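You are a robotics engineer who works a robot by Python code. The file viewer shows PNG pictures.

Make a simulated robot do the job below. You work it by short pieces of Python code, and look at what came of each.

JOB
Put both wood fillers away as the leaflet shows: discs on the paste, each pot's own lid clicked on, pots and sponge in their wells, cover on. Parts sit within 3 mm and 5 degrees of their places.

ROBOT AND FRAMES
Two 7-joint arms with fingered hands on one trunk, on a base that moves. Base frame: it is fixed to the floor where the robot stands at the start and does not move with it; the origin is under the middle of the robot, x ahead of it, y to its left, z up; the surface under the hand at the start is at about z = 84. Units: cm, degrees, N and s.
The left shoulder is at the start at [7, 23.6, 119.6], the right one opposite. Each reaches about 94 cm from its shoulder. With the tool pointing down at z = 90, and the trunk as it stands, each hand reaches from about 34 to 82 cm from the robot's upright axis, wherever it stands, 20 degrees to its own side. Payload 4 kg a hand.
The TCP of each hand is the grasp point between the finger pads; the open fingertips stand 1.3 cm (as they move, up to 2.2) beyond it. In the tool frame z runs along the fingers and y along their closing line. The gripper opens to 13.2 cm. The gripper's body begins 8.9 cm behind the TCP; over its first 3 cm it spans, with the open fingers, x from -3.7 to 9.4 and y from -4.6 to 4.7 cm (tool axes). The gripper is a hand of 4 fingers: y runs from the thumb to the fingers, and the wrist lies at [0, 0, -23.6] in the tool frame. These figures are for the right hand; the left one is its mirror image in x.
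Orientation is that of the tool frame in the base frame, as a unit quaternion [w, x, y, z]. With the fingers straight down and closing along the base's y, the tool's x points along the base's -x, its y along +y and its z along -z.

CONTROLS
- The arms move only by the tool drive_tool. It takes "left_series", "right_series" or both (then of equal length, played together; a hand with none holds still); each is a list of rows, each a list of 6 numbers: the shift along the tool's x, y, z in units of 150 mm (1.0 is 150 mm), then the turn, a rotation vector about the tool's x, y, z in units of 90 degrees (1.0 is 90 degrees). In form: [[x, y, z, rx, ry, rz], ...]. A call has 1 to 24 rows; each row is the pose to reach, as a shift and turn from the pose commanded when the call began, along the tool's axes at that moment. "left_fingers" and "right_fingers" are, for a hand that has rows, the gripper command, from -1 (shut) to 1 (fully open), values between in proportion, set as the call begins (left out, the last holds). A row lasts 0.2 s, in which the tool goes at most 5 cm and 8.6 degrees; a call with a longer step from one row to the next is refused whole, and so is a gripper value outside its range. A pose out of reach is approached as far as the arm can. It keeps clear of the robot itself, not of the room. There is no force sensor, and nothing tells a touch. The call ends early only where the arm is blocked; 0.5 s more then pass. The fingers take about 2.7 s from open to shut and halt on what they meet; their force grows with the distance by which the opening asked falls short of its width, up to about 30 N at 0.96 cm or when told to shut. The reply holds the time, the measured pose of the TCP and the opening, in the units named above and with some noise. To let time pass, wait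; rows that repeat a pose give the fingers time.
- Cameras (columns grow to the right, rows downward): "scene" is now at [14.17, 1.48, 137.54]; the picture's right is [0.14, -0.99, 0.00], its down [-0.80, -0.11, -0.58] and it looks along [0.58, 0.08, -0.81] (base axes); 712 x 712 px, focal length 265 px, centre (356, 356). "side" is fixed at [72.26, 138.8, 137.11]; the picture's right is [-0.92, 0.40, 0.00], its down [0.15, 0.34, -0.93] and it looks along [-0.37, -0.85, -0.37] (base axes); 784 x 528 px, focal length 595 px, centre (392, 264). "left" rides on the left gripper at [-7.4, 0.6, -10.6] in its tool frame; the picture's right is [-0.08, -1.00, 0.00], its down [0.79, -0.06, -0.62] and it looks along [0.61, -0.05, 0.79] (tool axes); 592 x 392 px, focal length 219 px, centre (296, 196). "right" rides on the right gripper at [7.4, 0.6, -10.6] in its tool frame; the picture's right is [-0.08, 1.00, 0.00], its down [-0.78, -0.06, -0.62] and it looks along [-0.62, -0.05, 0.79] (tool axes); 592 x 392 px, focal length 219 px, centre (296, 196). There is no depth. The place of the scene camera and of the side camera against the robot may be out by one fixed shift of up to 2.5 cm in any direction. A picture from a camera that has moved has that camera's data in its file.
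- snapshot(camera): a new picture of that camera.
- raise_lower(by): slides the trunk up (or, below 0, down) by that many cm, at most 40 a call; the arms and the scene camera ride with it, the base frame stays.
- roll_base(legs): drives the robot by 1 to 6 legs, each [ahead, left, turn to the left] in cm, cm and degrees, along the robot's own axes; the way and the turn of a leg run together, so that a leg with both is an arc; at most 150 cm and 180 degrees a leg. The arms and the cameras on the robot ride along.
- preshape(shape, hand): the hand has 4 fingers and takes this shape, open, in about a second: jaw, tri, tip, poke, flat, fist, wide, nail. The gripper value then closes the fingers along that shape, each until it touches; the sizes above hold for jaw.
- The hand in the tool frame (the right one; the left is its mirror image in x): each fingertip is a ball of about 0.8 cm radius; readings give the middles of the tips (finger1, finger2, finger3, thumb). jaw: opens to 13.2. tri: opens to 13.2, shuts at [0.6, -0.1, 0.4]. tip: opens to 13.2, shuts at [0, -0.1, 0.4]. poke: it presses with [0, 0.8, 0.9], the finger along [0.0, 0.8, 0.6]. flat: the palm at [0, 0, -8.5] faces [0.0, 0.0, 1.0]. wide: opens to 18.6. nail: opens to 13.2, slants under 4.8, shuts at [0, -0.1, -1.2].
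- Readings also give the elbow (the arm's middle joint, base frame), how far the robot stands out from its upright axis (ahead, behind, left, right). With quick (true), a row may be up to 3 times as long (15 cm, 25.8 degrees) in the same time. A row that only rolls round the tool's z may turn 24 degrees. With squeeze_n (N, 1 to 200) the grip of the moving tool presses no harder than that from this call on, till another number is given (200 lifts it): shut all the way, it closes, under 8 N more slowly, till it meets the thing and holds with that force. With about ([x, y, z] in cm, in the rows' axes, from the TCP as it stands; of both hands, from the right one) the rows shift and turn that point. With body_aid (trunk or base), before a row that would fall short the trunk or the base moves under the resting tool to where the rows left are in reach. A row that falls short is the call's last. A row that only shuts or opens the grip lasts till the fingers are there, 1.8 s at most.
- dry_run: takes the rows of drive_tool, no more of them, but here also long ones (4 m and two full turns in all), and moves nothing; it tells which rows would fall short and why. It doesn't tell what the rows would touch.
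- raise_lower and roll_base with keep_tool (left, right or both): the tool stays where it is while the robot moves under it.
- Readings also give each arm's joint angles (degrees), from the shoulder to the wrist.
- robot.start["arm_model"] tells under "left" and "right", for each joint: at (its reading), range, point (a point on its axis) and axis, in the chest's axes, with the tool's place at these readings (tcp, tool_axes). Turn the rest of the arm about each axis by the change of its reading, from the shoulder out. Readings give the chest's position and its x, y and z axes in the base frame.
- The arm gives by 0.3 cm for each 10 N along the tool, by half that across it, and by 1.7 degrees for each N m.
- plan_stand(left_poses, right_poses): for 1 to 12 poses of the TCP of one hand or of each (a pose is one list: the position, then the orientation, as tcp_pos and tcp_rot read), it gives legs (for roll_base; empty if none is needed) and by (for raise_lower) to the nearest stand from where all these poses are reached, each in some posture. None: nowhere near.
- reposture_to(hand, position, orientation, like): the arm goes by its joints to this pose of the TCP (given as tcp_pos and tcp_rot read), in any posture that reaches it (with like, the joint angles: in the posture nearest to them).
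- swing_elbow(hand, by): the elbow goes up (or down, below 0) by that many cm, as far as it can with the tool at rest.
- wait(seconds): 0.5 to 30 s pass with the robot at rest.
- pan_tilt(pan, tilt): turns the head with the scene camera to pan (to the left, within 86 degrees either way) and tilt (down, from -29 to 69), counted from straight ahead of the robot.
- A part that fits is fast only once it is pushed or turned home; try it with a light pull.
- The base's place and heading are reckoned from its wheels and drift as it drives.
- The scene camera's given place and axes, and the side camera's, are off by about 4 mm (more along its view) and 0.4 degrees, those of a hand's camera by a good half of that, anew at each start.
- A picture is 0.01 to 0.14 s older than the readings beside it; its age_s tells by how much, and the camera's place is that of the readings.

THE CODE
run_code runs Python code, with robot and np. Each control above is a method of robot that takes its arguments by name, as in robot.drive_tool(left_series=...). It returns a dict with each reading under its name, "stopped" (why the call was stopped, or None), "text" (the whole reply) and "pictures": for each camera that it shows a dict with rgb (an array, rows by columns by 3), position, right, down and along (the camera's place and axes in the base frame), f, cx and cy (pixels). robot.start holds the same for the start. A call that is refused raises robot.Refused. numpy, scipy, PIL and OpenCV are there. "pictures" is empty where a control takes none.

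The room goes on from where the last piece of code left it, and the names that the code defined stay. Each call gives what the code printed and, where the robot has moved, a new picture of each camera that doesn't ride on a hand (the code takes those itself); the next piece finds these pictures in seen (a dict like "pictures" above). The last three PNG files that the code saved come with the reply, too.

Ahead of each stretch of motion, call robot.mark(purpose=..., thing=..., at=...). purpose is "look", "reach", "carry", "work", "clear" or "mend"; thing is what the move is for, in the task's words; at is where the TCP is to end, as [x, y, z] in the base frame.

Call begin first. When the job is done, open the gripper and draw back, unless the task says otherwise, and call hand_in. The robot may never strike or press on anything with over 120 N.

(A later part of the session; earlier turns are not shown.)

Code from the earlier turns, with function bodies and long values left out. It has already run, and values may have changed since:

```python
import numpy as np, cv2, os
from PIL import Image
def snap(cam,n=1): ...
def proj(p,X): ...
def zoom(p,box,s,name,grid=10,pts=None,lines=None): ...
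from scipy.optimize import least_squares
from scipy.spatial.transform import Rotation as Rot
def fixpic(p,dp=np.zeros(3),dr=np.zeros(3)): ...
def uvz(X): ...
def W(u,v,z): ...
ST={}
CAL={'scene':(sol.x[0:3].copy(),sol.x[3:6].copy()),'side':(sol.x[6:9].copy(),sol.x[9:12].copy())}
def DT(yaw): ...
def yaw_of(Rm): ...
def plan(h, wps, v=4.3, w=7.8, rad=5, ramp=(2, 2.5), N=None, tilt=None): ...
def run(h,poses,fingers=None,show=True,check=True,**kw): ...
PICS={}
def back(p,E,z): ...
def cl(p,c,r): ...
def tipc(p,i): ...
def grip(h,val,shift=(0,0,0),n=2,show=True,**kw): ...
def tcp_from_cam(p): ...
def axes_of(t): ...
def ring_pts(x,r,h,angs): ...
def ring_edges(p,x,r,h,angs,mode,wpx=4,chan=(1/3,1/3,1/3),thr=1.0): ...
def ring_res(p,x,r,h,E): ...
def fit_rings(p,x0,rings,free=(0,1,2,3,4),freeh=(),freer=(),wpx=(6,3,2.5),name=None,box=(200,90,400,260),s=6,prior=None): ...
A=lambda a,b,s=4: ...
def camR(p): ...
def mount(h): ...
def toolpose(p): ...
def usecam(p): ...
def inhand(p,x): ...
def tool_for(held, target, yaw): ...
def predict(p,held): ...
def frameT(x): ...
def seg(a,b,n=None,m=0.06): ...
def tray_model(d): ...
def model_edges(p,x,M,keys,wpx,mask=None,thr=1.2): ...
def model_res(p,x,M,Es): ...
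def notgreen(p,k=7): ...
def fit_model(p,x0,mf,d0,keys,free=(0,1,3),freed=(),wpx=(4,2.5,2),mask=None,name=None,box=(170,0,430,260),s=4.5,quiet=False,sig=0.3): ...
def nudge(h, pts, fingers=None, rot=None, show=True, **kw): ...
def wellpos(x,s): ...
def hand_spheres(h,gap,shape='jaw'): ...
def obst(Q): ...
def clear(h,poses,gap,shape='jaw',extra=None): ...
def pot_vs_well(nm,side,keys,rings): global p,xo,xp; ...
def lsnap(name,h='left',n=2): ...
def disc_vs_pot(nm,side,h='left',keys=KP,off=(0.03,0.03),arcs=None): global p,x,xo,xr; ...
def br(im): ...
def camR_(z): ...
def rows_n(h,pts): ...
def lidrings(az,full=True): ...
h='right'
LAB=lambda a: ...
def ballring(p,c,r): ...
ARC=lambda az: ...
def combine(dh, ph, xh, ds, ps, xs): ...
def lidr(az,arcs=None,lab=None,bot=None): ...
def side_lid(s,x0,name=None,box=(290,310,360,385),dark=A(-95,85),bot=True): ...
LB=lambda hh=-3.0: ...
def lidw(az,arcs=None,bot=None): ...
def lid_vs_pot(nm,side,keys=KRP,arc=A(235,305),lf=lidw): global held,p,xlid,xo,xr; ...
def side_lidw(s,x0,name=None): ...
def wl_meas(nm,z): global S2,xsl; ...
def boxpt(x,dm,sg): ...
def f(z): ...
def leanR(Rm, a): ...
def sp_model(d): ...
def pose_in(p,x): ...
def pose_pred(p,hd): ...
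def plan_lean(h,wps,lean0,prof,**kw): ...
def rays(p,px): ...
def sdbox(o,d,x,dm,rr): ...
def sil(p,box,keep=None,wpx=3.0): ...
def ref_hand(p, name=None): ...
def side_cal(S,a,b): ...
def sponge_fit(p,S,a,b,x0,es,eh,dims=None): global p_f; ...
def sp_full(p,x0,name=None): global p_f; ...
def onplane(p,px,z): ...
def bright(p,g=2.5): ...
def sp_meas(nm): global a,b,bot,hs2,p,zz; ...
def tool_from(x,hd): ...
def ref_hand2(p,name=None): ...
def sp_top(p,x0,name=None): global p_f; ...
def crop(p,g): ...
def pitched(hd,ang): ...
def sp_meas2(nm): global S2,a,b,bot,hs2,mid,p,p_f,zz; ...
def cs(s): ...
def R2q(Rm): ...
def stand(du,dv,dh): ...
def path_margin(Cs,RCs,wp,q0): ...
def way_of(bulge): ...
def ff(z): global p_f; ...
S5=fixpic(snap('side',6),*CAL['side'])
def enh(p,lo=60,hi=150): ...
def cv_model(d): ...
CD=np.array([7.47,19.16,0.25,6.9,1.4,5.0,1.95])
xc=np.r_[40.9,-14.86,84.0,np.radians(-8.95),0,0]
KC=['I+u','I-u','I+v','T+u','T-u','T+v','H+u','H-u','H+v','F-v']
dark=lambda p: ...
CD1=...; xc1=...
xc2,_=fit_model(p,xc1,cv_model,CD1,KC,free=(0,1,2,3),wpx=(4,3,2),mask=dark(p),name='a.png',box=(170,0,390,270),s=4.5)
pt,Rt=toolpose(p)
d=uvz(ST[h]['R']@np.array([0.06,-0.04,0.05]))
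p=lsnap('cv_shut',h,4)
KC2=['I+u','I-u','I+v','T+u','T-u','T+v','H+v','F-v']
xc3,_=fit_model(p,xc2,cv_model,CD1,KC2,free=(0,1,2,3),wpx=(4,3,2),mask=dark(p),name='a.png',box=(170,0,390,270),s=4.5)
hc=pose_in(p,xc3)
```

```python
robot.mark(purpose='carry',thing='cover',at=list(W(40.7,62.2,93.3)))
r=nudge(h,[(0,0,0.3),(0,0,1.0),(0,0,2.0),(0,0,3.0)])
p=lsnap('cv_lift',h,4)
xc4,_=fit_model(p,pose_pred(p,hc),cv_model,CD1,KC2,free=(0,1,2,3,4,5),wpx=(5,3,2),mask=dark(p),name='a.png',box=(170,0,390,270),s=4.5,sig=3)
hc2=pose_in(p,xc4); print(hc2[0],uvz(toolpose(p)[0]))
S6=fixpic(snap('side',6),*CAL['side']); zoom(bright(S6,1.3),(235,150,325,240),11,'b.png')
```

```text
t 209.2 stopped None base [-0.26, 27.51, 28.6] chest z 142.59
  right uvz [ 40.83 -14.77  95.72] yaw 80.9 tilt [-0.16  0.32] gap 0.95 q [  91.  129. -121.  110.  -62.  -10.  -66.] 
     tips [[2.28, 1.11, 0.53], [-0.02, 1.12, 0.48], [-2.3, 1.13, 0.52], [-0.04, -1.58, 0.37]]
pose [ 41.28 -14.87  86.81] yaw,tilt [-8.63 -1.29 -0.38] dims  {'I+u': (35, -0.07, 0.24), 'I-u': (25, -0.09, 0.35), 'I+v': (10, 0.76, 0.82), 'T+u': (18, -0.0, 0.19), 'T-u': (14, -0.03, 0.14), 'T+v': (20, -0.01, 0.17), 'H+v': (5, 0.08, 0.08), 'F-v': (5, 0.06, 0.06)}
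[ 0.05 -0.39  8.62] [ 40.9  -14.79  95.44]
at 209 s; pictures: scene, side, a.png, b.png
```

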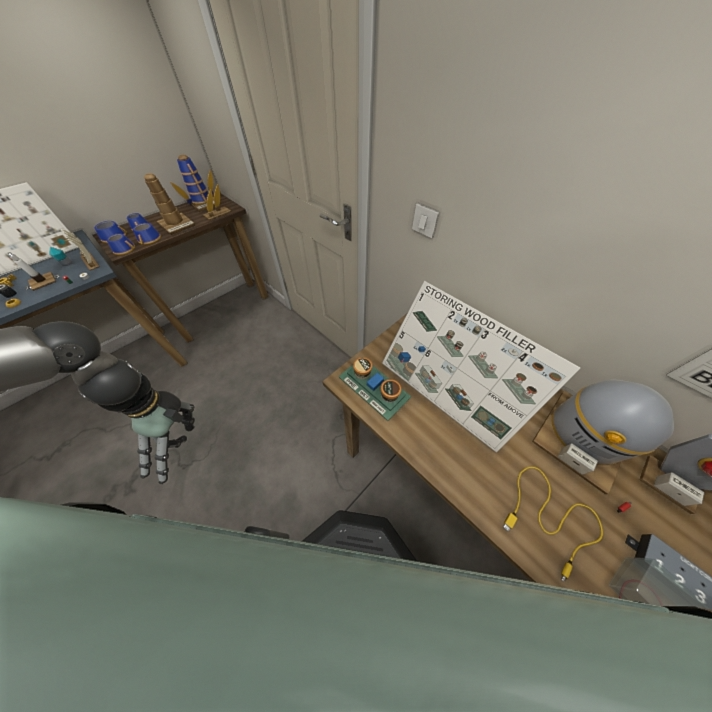

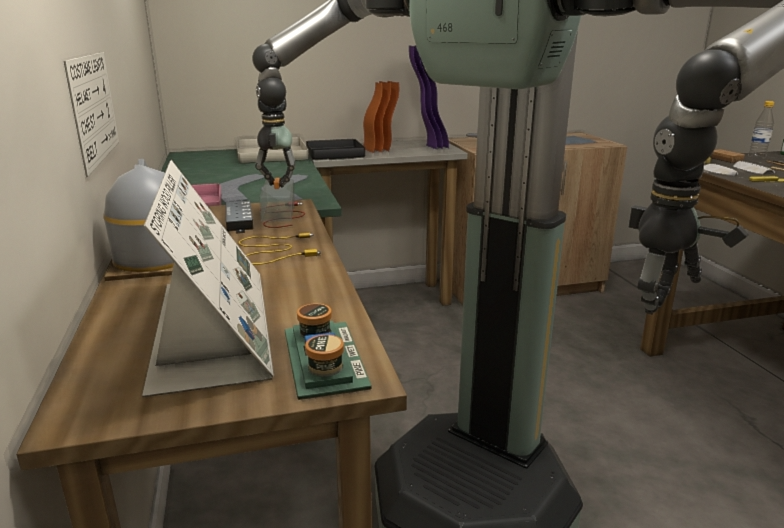

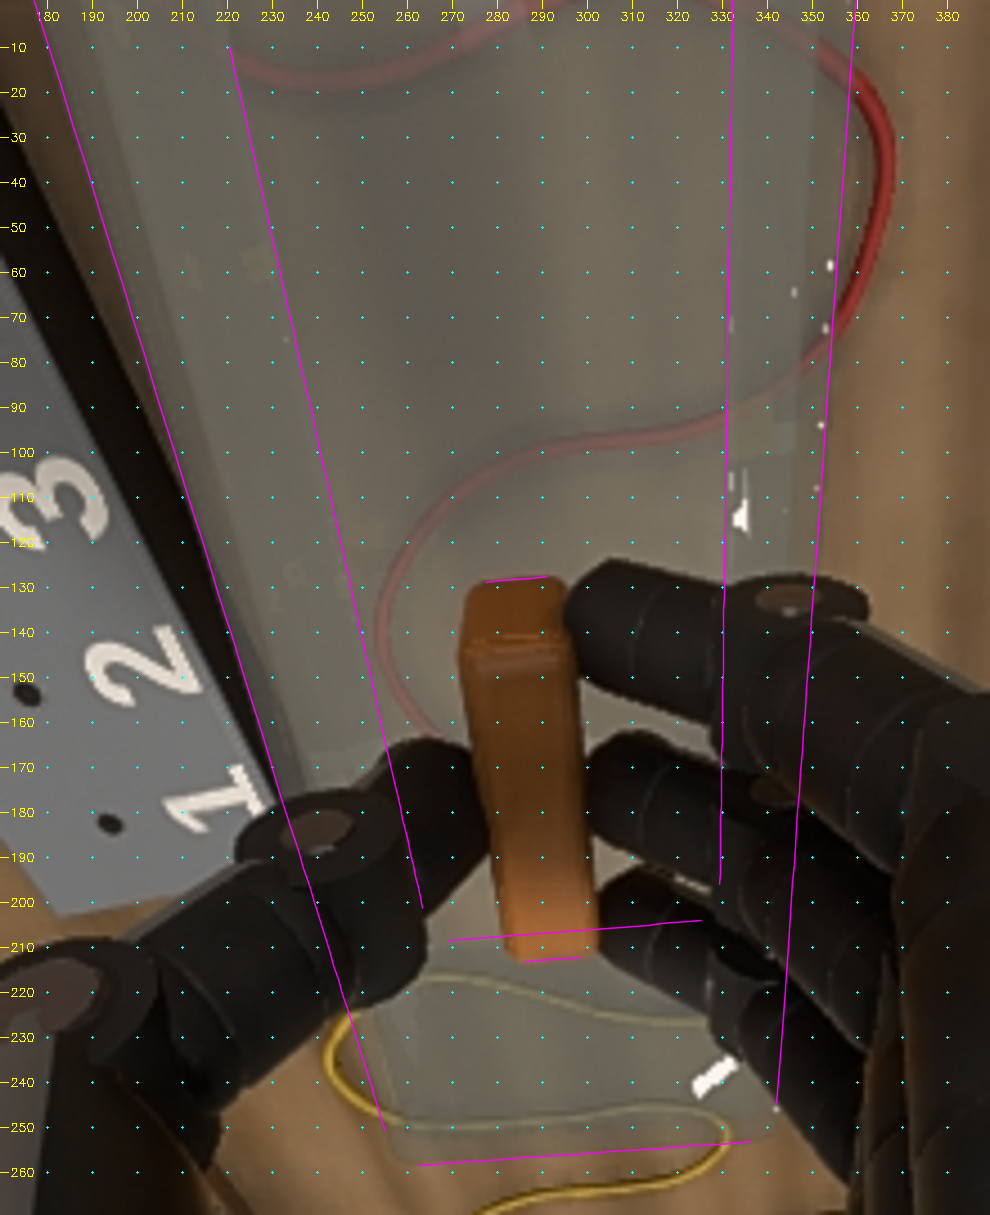

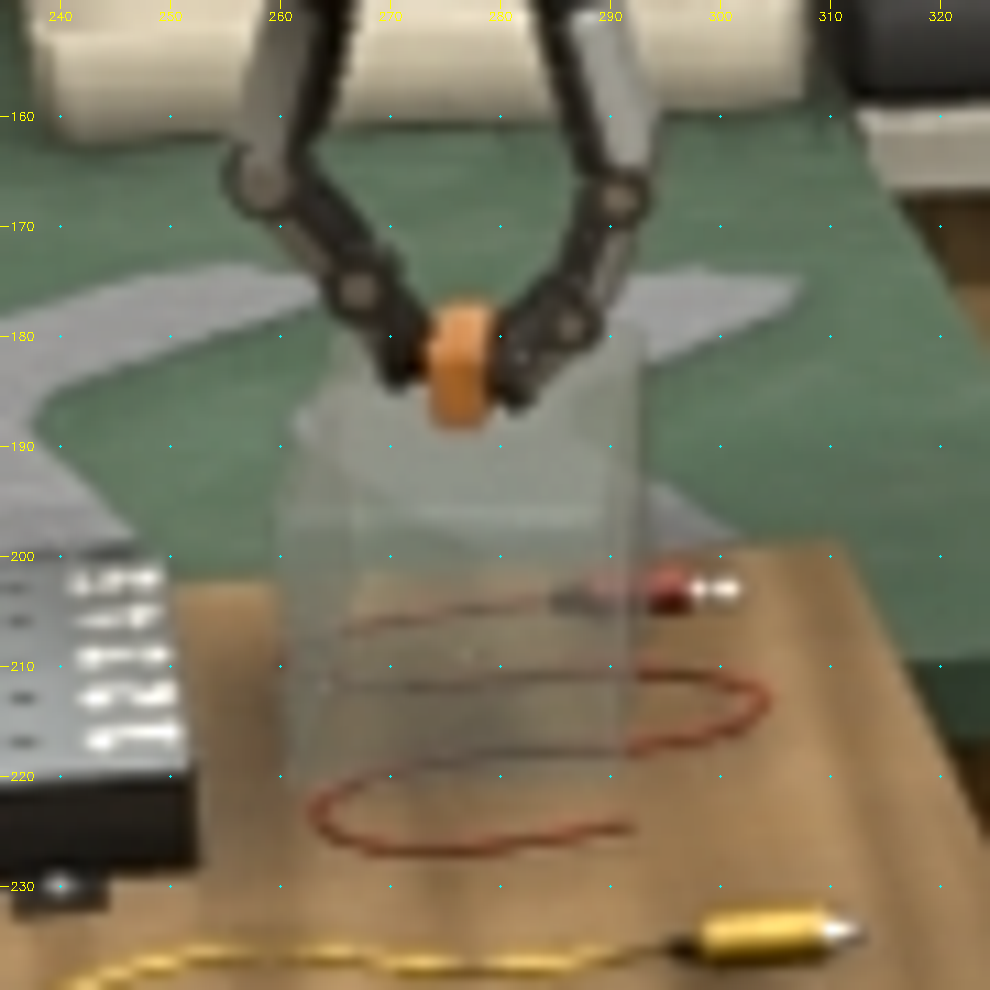

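```python
usecam(p); hc=hc2
xt=np.r_[40.65,62.25,90.9,np.radians(-0.3),0,0]
pe,Re=tool_from(xt,hc); ye=yaw_of(Re); wt=Rot.from_matrix(Re@DT(ye).T).as_rotvec(); te=uvz(pe); print(te,ye,np.degrees(uvz(wt)))
pl=plan(h,[(41.3,-13,99.5,81.5),(42.5,15,100.3,86),(te[0]+0.3,50,100.3,ye),(te[0],te[1],te[2],ye)],v=4.0,rad=5,ramp=(3.5,5),tilt=wt)
extra=np.array([(sx*9.5,sy*3.7,zz_,0.5) for sx in (-1,0,1) for sy in (-1,1) for zz_ in (2,8.4)])
print(len(pl)); clear(h,pl,1.0,'jaw',extra)
r=run(h,pl)
p=lsnap('cv_over',h,4)
Image.fromarray(p['rgb']).resize((1184,784),Image.BICUBIC).save('c.png')
S6=fixpic(snap('side',8),*CAL['side']); zoom(bright(S6,1.3),(270,245,385,400),7,'b.png')
xc5,_=fit_model(p,pose_pred(p,hc),cv_model,CD1,KC2,free=(0,1,2,3,4,5),wpx=(4,3,2),mask=dark(p),name='a.png',box=(170,0,390,270),s=4.5,sig=3)
print(pose_in(p,xc5)[0],uvz(toolpose(p)[0]))
```

```text
[40.44 62.35 99.53] 89.32848897725553 [-0.3   1.22  0.  ]
24
{'leaflet': (4.5, 9, 24), 'prop': (13.3, 13, 7), 'wall': (27.8, 14, 35), 'helmet': (15.2, 5, 24), 'plate': (23.9, 4, 7)} min joint margin 8
t 214.9 stopped None base [-0.26, 27.51, 28.6] chest z 143.08
  right uvz [40.84 62.37 99.76] yaw 89.0 tilt [-1.28 -0.25] gap 0.96 q [  87.    2. -110.   66.  -70.    7.   14.] 
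     tips [[2.28, 1.11, 0.53], [-0.02, 1.12, 0.48], [-2.3, 1.13, 0.52], [0.02, -1.61, 0.22]]
pose [40.85 62.1  91.08] yaw,tilt [-0.53 -0.1   1.06] dims  {'I+u': (36, 0.05, 0.18), 'I-u': (25, 0.7, 0.97), 'I+v': (2, 0.7, 0.7), 'T+u': (34, 0.01, 0.21), 'T-u': (16, 0.02, 0.17), 'T+v': (20, -0.08, 0.27), 'F-v': (5, -0.04, 0.1)}
[ 0.21 -0.39  8.54] [40.63 62.38 99.63]
at 215 s; pictures: scene, side, c.png, b.png, a.png
```

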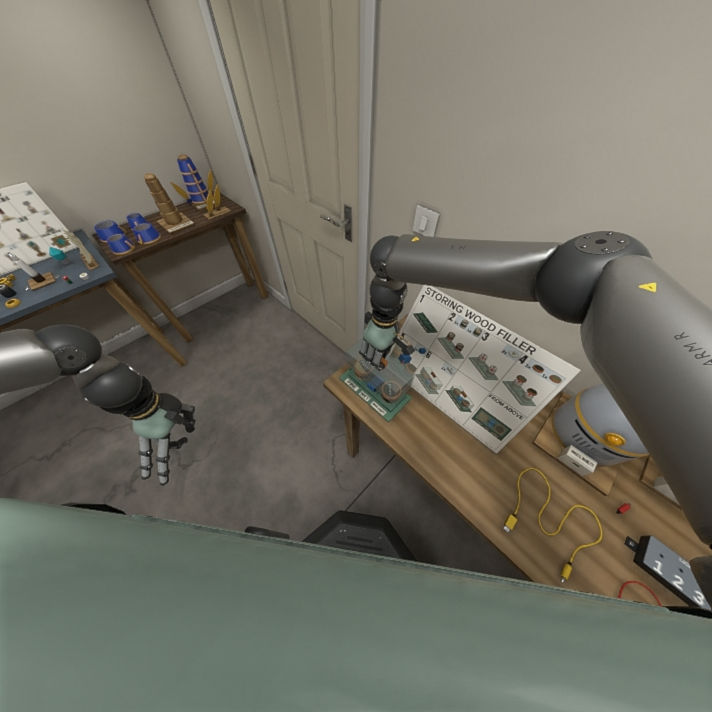

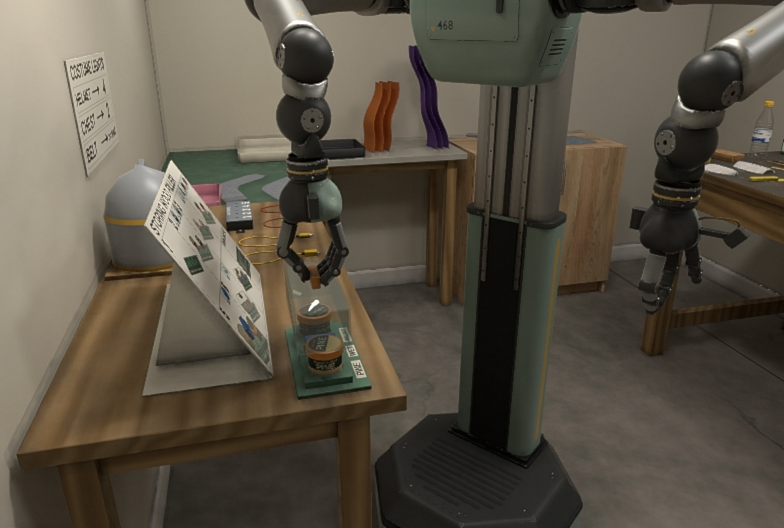

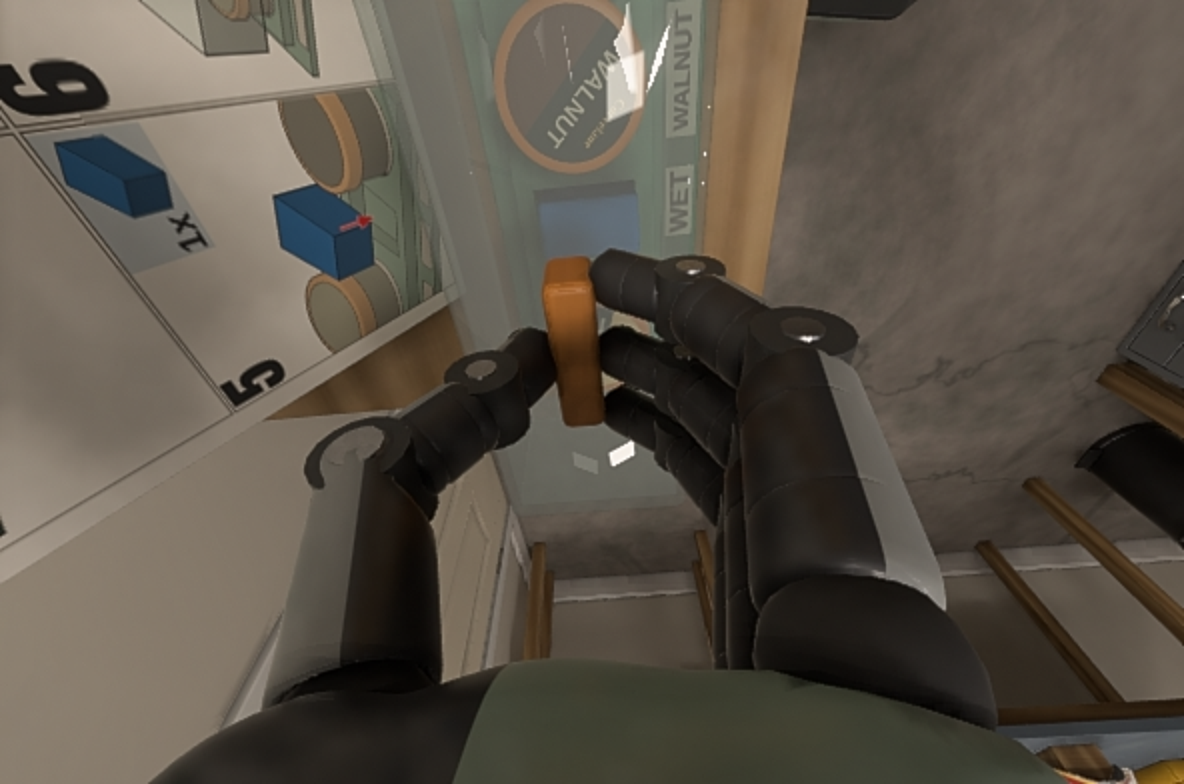

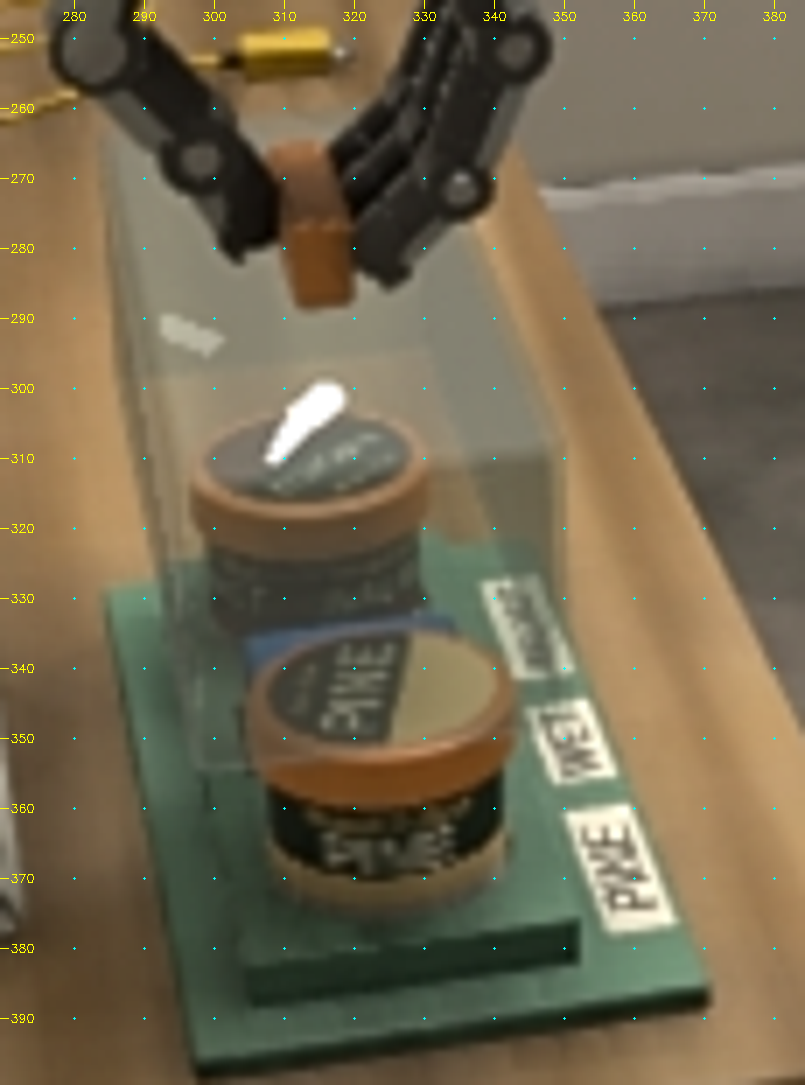

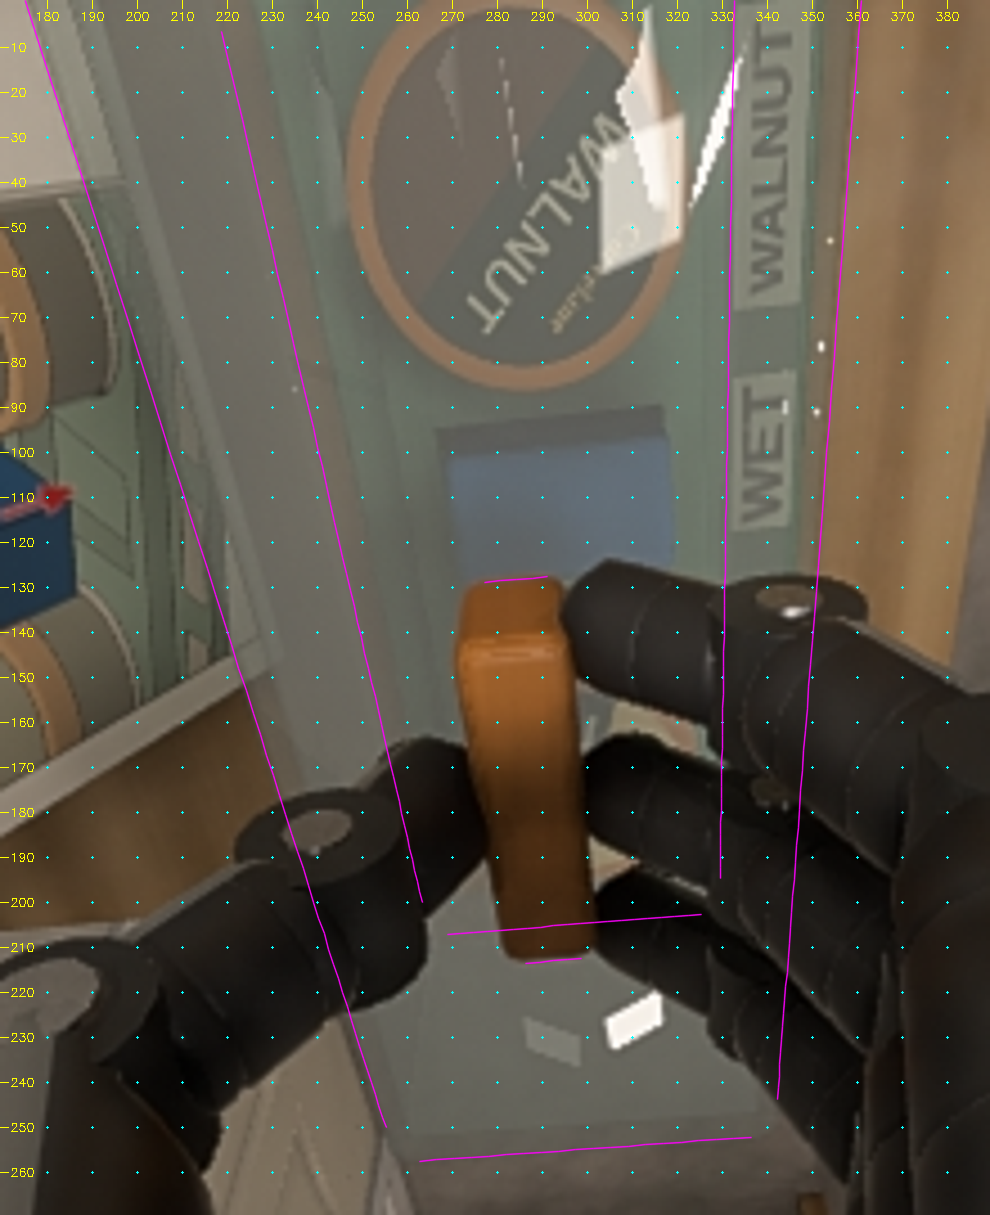

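```python
P1=PICS['sp_done']
x1=np.r_[40.88,61.98,85.98,np.radians(-0.4),0,0]
o1,R1=frameT(x1)
def tl(px,z): return (R1.T@(W(*onplane(P1,px,x1[2]+z))-o1))
for q in ((345.8,29),(363.3,27.8),(357.5,91.5),(342.5,92.7),(341.7,106.5),(355.5,105.6),(352.3,137.8),(339.8,138.6),(338.8,149.3),(351.5,148.5),(348.5,184),(336.8,184.5)): print(q,tl(q,-1.3))
for q in ((236.8,5),(270,200.3),(348.3,196.8)): print(q,tl(q,-1.3))
```

```text
(345.8, 29) [-4.45 -8.48 -1.3 ]
(363.3, 27.8) [-6.01 -8.46 -1.3 ]
(357.5, 91.5) [-6.06 -3.16 -1.3 ]
(342.5, 92.7) [-4.51 -3.15 -1.3 ]
(341.7, 106.5) [-4.51 -1.76 -1.3 ]
(355.5, 105.6) [-6.   -1.75 -1.3 ]
(352.3, 137.8) [-6.    1.94 -1.3 ]
(339.8, 138.6) [-4.52  1.94 -1.3 ]
(338.8, 149.3) [-4.48  3.33 -1.3 ]
(351.5, 148.5) [-6.03  3.33 -1.3 ]
(348.5, 184) [-6.1   8.67 -1.3 ]
(336.8, 184.5) [-4.49  8.64 -1.3 ]
(236.8, 5) [  4.93 -10.74  -1.3 ]
(270, 200.3) [ 5.09 10.81 -1.3 ]
(348.3, 196.8) [-6.25 10.94 -1.3 ]
at 215 s; pictures: none, as the robot has not moved
```

```python
TN=['bu','su','sv','pu0','pu1','pv','ph','lu0','lu1','l1','l2','l3','wu','wv','pu','pvv','lz','lr']
T0=np.array([3.59,2.66,1.66,6.15,4.95,10.8,-1.3,6.02,4.5,1.85,3.25,8.55,0.0,-5.95,0.0,5.75,4.25,2.483])
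def rect(M,nm,u0,u1,v0,v1,z,n=(12,30),m=0.08):
    P4=[(u0,v0,z),(u1,v0,z),(u1,v1,z),(u0,v1,z)]
    for k,e in enumerate(['-v','+u','+v','-u']): M[nm+e]=seg(P4[k],P4[(k+1)%4],n=n[k%2],m=m)
def circ(cu,cv,z,r,a0=0,a1=360,n=48): return (lambda t:np.c_[cu+r*np.cos(t*2*np.pi),cv+r*np.sin(t*2*np.pi),z+0*t]),np.linspace(a0,a1,n,endpoint=False)/360
def full_model(d):
    bu,su,sv,pu0,pu1,pv,ph,lu0,lu1,l1,l2,l3,wu,wv,pu,pvv,lz,lr=d; M={}
    rect(M,'B',-bu,bu,-9.43,9.43,0,(20,40)); rect(M,'b',-bu,bu,-9.43,9.43,ph,(20,40)); rect(M,'S',-su,su,-sv,sv,0,(14,10)); rect(M,'P',-pu0,pu1,-pv,pv,ph,(24,40))
    rect(M,'Lw',-lu0,-lu1,-l3,-l2,ph,(4,12),0.2); rect(M,'Ls',-lu0,-lu1,-l1,l1,ph,(4,10),0.2); rect(M,'Lp',-lu0,-lu1,l2,l3,ph,(4,12),0.2)
    M['Cw']=circ(wu,wv,lz,lr); M['Cp']=circ(pu,pvv,lz,lr)
    return M
E4=['-v','+u','+v','-u']; LK=[l+e for l in ('Lw','Ls','Lp') for e in ('-v','+u','+v')]
darkm=lambda p,t=150:cv2.dilate((np.abs(p['rgb'].astype(int)[...,1]-p['rgb'][...,2])+np.abs(p['rgb'].astype(int)[...,0]-p['rgb'][...,1])<9).astype(np.uint8)*(p['rgb'].astype(int).sum(2)<t).astype(np.uint8),np.ones((7,7),np.uint8))>0
VW=[('sp_done',[40.88,61.98,85.98],['B-v','B+u','B-u','P+u','P-v','Cw','Cp']+LK),
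    ('st3',[40.62,62.2,85.95],['B-v','B-u','P-v','P-u','Cw','Cp']+LK),
    ('sp_over',[40.8,61.87,86.05],['B+u','B-u','P+u','Cw','Cp','S-u']+[k for k in LK if k[:2]!='Lp']+['Lp+v']),
    ('wl_rel',[40.75,61.91,86.05],['B-v','b-v','B+u','B-u','P-v','P+u','S+v','Cw','Cp','Lw-v','Lw+u','Lp-v','Lp+u','Lp+v']),
    ('pl_over',[40.7,61.87,85.96],['B+u','B-u','P+u','S-v','S+v','S+u','S-u','Ls-v','Ls+u','Ls+v','Lp-v'])]
def occl(p,x):
    m=darkm(p); return m
def bundle(VW,d,xs,wpx,fixed=()):
    M=full_model(d); Es=[]
    for (nm,_,ks),x in zip(VW,xs):
        pp=PICS[nm]; mo=cv2.dilate(((pp['rgb'][...,0].astype(int)-pp['rgb'][...,2]>70)|(pp['rgb'][...,2].astype(int)-pp['rgb'][...,0]>25)).astype(np.uint8),np.ones((5,5),np.uint8))>0
        E=model_edges(pp,x,M,[k for k in ks if k[0] not in 'CP'],wpx,darkm(pp)|mo); E.update(model_edges(pp,x,M,[k for k in ks if k[0] in 'CP'],wpx,darkm(pp))); Es.append(E)
    n=len(d)
    def ff(z):
        M=full_model(z[:n]); o=[]
        for i,(nm,_,ks) in enumerate(VW):
            x=z[n+6*i:n+6*i+6]; o+=list(model_res(PICS[nm],x,M,Es[i]).values()); o.append(x[4:6]/np.radians(0.3)*0.5)
        return np.concatenate(o+[(z[:n]-T0)/0.3*0.3])
    so=least_squares(ff,np.r_[d,np.concatenate(xs)],loss='cauchy',f_scale=0.3); return so.x[:n],list(so.x[n:].reshape(-1,6)),np.median(abs(so.fun))
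d=T0.copy(); xs=[np.r_[v[1],np.radians(-0.3),0,0] for v in VW]
for w_ in (4,2.5,2,1.5): d,xs,e=bundle(VW,d,xs,w_)
print({k:round(float(v),3) for k,v in zip(TN,d)},e); TF=d
for v,x in zip(VW,xs): print(v[0],x[:3],np.degrees(x[3:]))
for i,f in ((0,'a.png'),(1,'b.png')):
    o,Rm=frameT(xs[i]); M=full_model(TF); pp=PICS[VW[i][0]]
    zoom(pp,(210,0,390,230) if i==0 else (140,30,330,250),5,f,lines=[proj(pp,o+M[k][0](M[k][1])@Rm.T) for k in VW[i][2]])
```

```text
{'bu': 3.613, 'su': 2.673, 'sv': 1.662, 'pu0': 5.951, 'pu1': 4.925, 'pv': 10.82, 'ph': -1.102, 'lu0': 6.019, 'lu1': 4.41, 'l1': 1.819, 'l2': 3.201, 'l3': 8.463, 'wu': 0.075, 'wv': -5.938, 'pu': 0.004, 'pvv': 5.807, 'lz': 4.212, 'lr': 2.506} 0.11543752916807856
sp_done [40.84 61.97 85.98] [-0.42  0.07 -0.22]
st3 [40.49 62.3  85.92] [-0.05  0.3  -0.27]
sp_over [40.79 61.8  85.99] [-0.35 -0.1  -0.01]
wl_rel [40.76 61.92 86.  ] [-0.35 -0.16  0.09]
pl_over [40.71 61.88 85.88] [-0.28  0.92 -0.09]
at 215 s; pictures: a.png, b.png
```

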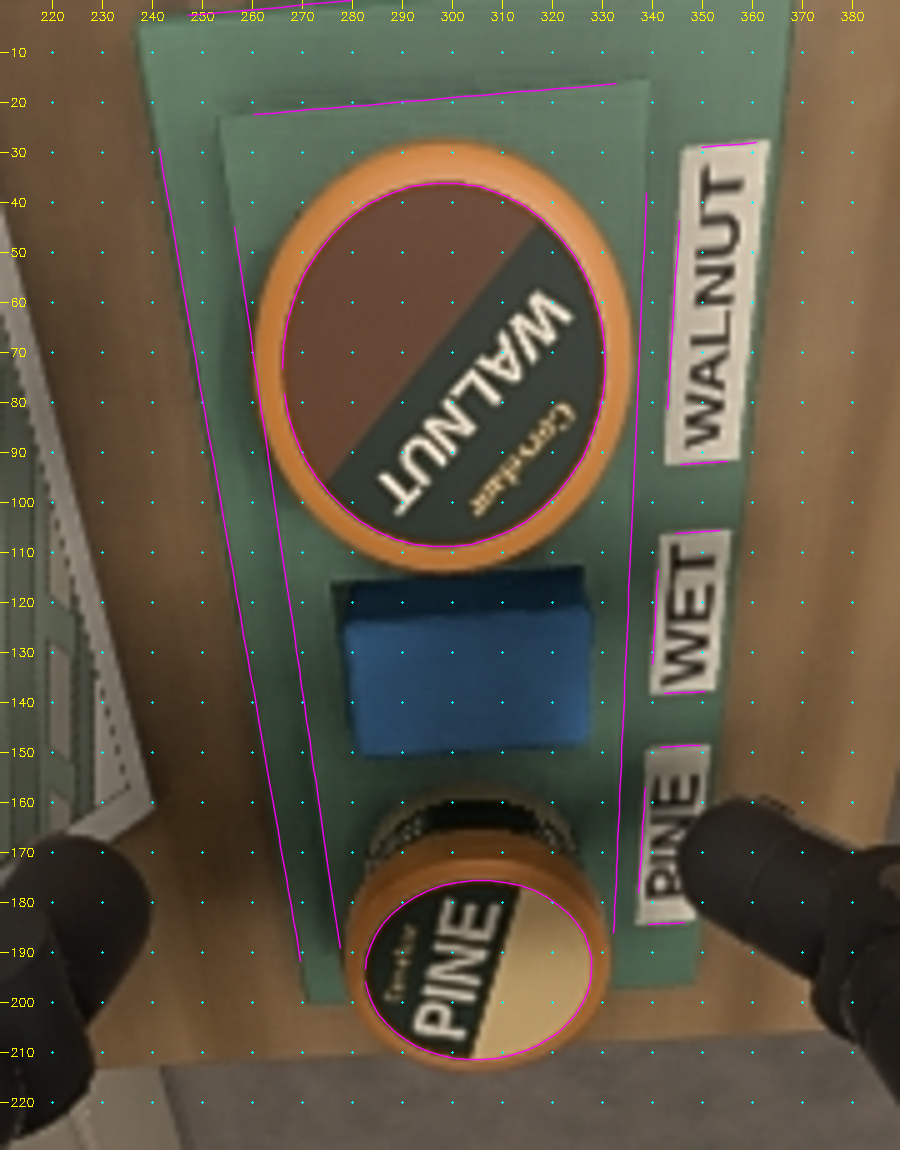

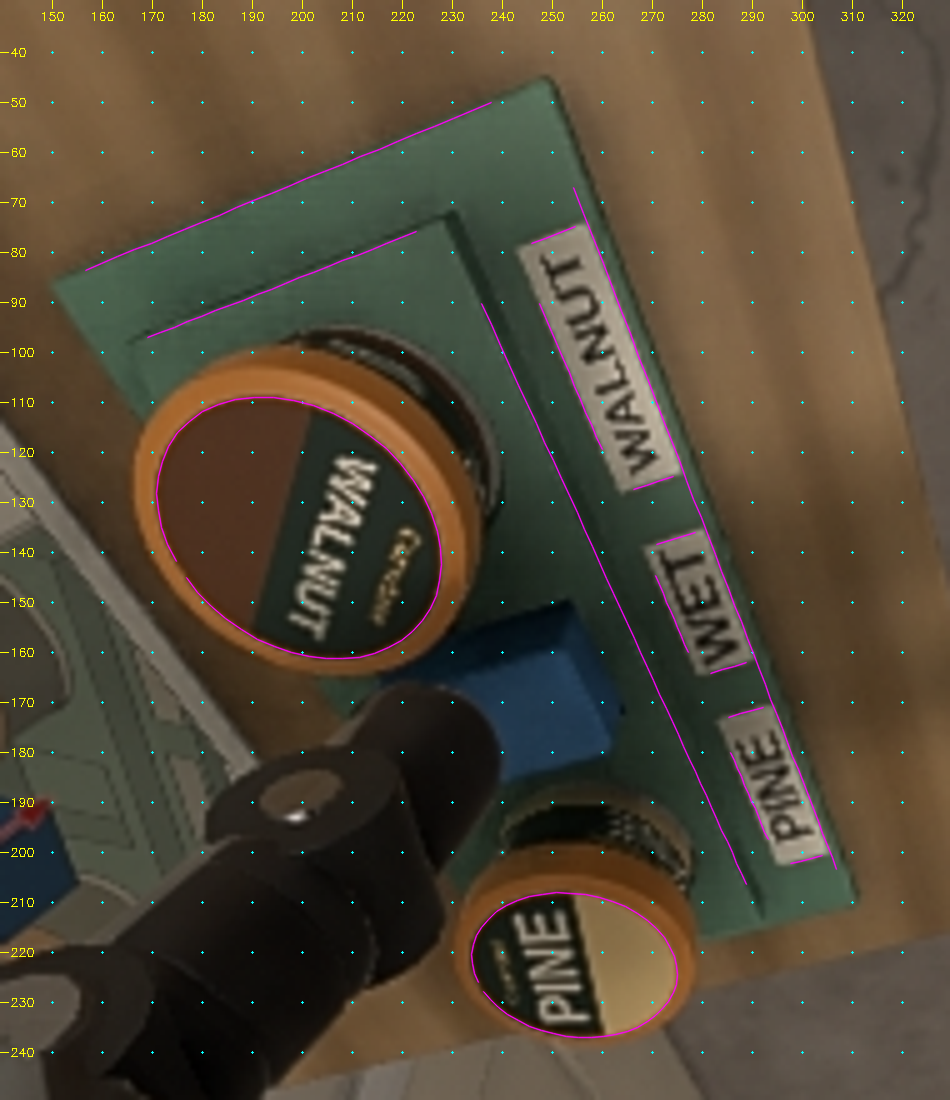

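```python
TF2=TF.copy(); TF2[3]=6.2; TF2[7]=5.95
def tray_hand(p,x0,name=None):
    mk=dark(p)|(cv2.dilate((p['rgb'].astype(int).sum(2)>520).astype(np.uint8),np.ones((9,9),np.uint8))>0)
    ks=['Cw','Lw+v','Lw-u','Ls-v','Ls+v','Ls-u','S-v']
    return fit_model(p,x0,full_model,TF2,ks,free=(0,1,2,3,4,5),wpx=(4,2.5,2),mask=mk,name=name,box=(200,0,380,150),s=6,sig=0.2)[0]
xt1=tray_hand(p,np.r_[40.55,62.3,85.95,np.radians(-0.2),0,0],'a.png')
SB=S5
ksS=['B+v','b+v','B-u','P+v','P+u','P-v','Cw','Cp','Lp+v','Lp-v','Ls+v','Ls-v','Lw-v','Lw+v']
TFs=TF2.copy(); TFs[17]=2.44
xts,dts=fit_model(SB,np.r_[40.4,61.9,85.9,np.radians(-0.3),0,0],full_model,TFs,ksS,free=(0,1,2,3,4,5),wpx=(3,2,1.5),name='b.png',box=(275,295,380,405),s=10,sig=0.4)
df=np.abs(S6['rgb'].astype(float)-SB['rgb']).sum(2); q=dict(S6); q['rgb']=np.clip(128+(S6['rgb'].astype(float)-SB['rgb'])*5,0,255).astype(np.uint8); zoom(q,(275,250,365,365),10,'c.png')
```

```text
pose [40.4  62.18 85.95] yaw,tilt [ 0.04 -0.39 -0.17] dims  {'Cw': (31, -0.03, 0.06), 'Lw+v': (4, -0.1, 0.1), 'Lw-u': (12, 0.04, 0.14), 'Ls-v': (4, 0.01, 0.05), 'Ls+v': (4, -0.07, 0.1), 'Ls-u': (7, -0.11, 0.11), 'S-v': (14, -0.1, 0.1)}
pose [40.5  64.52 87.18] yaw,tilt [-0.37  1.65 -1.58] dims  {'B+v': (20, -0.25, 0.25), 'b+v': (20, -0.5, 0.5), 'B-u': (40, 0.37, 0.37), 'P+v': (24, 0.22, 0.3), 'P+u': (40, 0.11, 0.12), 'P-v': (24, 0.16, 0.49), 'Cw': (48, -0.03, 0.25), 'Cp': (48, 0.1, 0.37), 'Lp+v': (4, 0.13, 0.13), 'Lp-v': (4, 0.0, 0.06), 'Ls+v': (4, 0.33, 0.33), 'Ls-v': (4, 0.26, 0.26), 'Lw-v': (4, 0.32, 0.32), 'Lw+v': (4, 0.2, 0.2)}
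at 215 s; pictures: a.png, b.png, c.png
```

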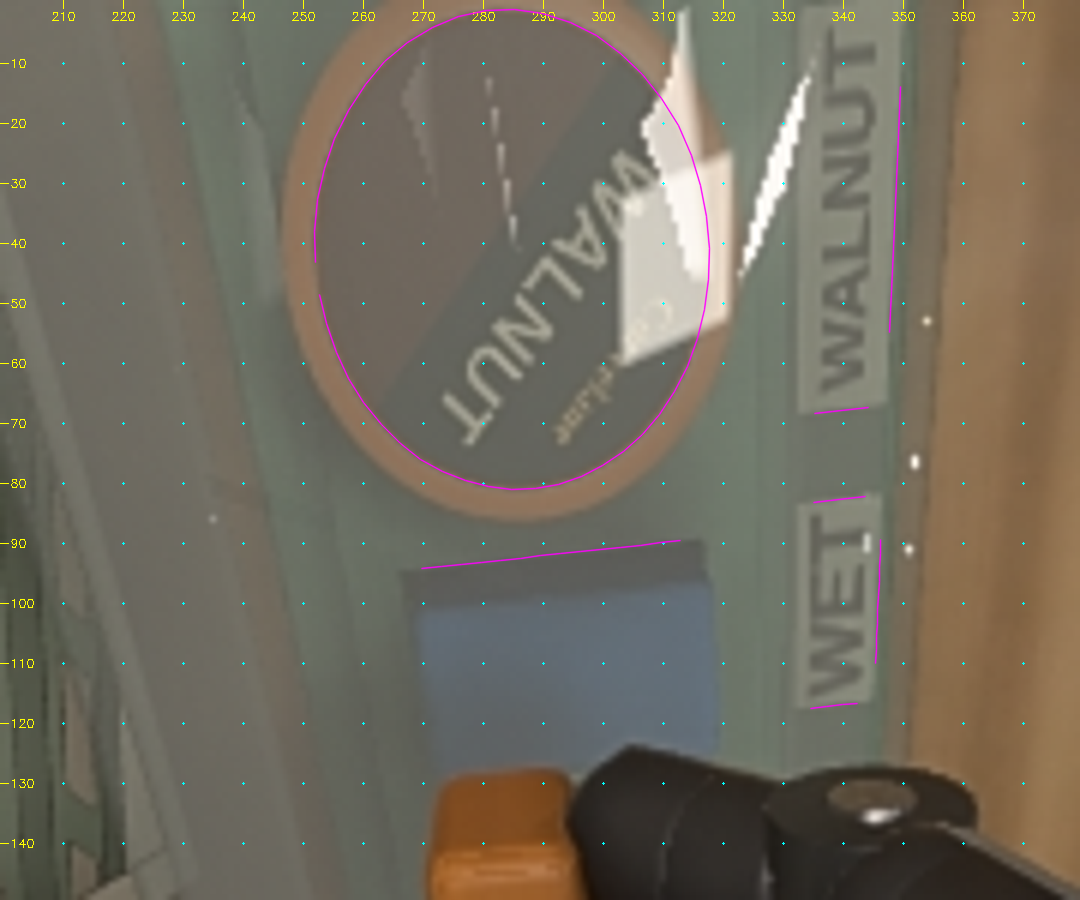

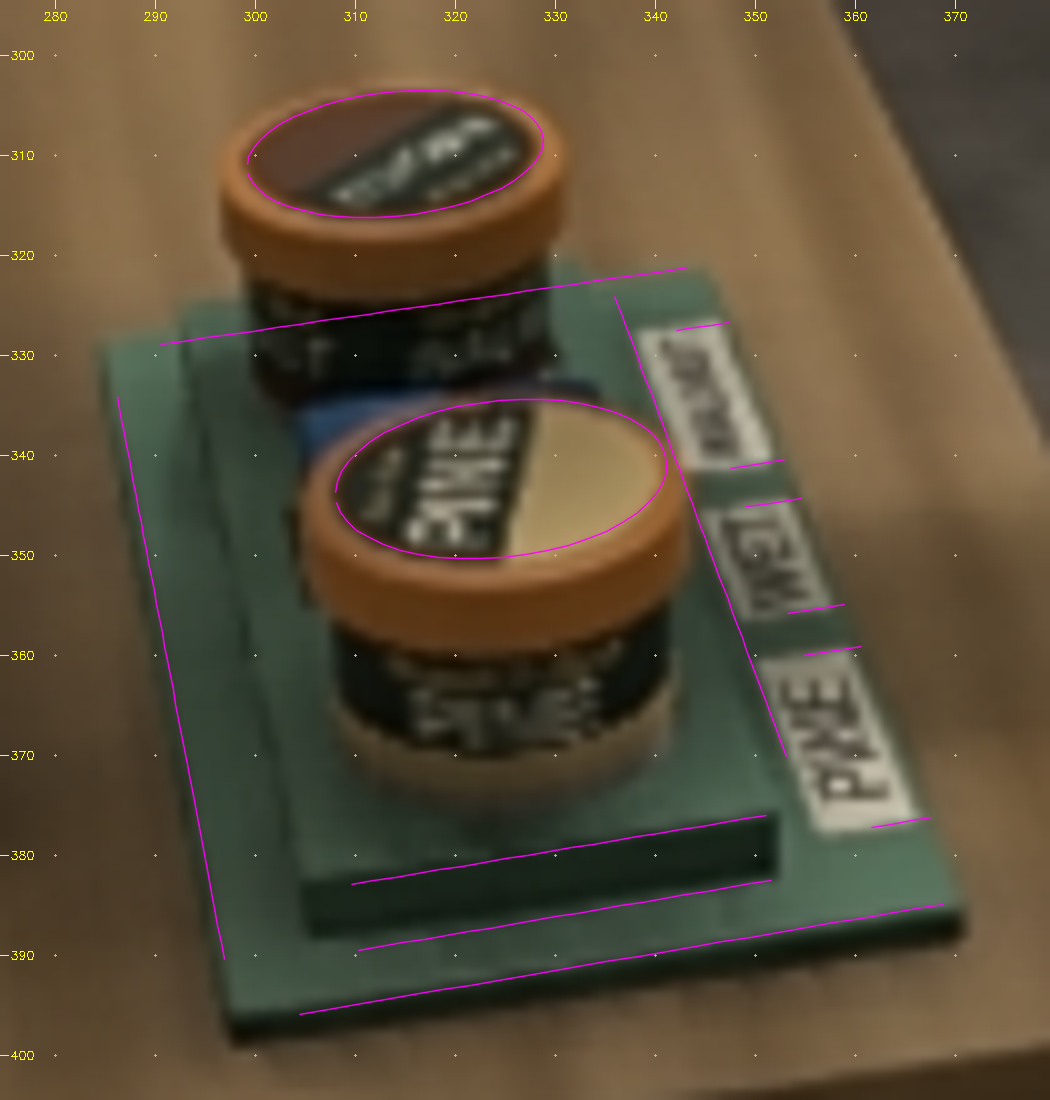

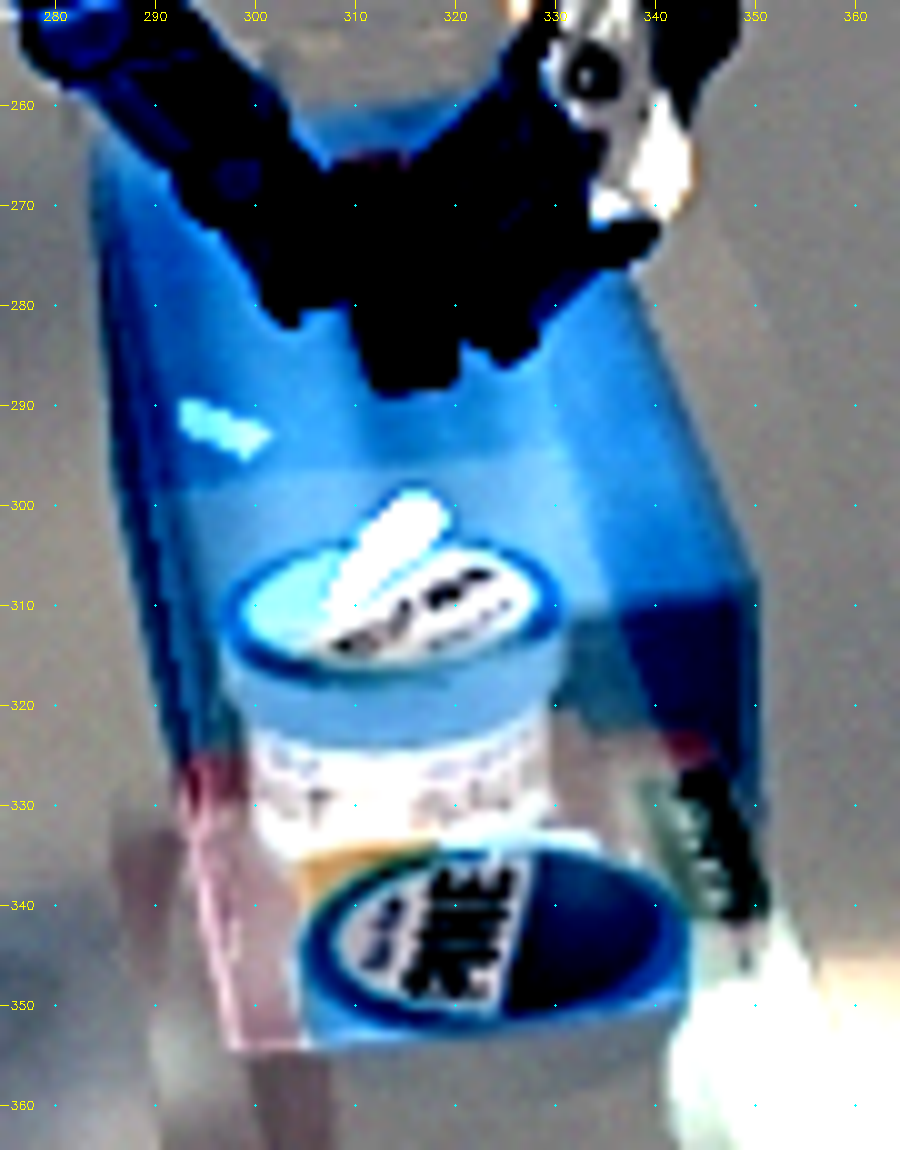

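```python
p=lsnap('cv_over2','right',6)
from PIL import Image
Image.fromarray(p['rgb']).resize((1184,784),Image.LANCZOS).save('full.png')
xc6,_=fit_model(p,xc5,cv_model,CD1,KC2,free=(0,1,2,3,4,5),mask=dark(p),name='cvfit.png',box=(190,0,400,200),s=5,sig=0.5)
xt2=tray_hand(p,xt1,'trayfit.png')
print(uvz(ST[h]['p']), uvz(toolpose(p)[0]))
```

```text
pose [40.85 62.09 91.09] yaw,tilt [-0.53 -0.06  1.09] dims  {'I+u': (36, 0.08, 0.14), 'I-u': (25, 0.65, 0.93), 'I+v': (1, 0.81, 0.81), 'T+u': (33, -0.0, 0.19), 'T-u': (16, 0.02, 0.19), 'T+v': (20, -0.09, 0.23), 'F-v': (5, -0.05, 0.09)}
pose [40.4  62.18 85.95] yaw,tilt [ 0.05 -0.43 -0.2 ] dims  {'Cw': (31, -0.02, 0.05), 'Lw+v': (4, -0.1, 0.1), 'Lw-u': (12, 0.07, 0.14), 'Ls-v': (4, 0.01, 0.05), 'Ls+v': (4, -0.07, 0.09), 'Ls-u': (7, -0.12, 0.12), 'S-v': (14, -0.1, 0.1)}
[40.84 62.37 99.76] [40.63 62.38 99.63]
at 215 s; pictures: full.png, cvfit.png, trayfit.png
```

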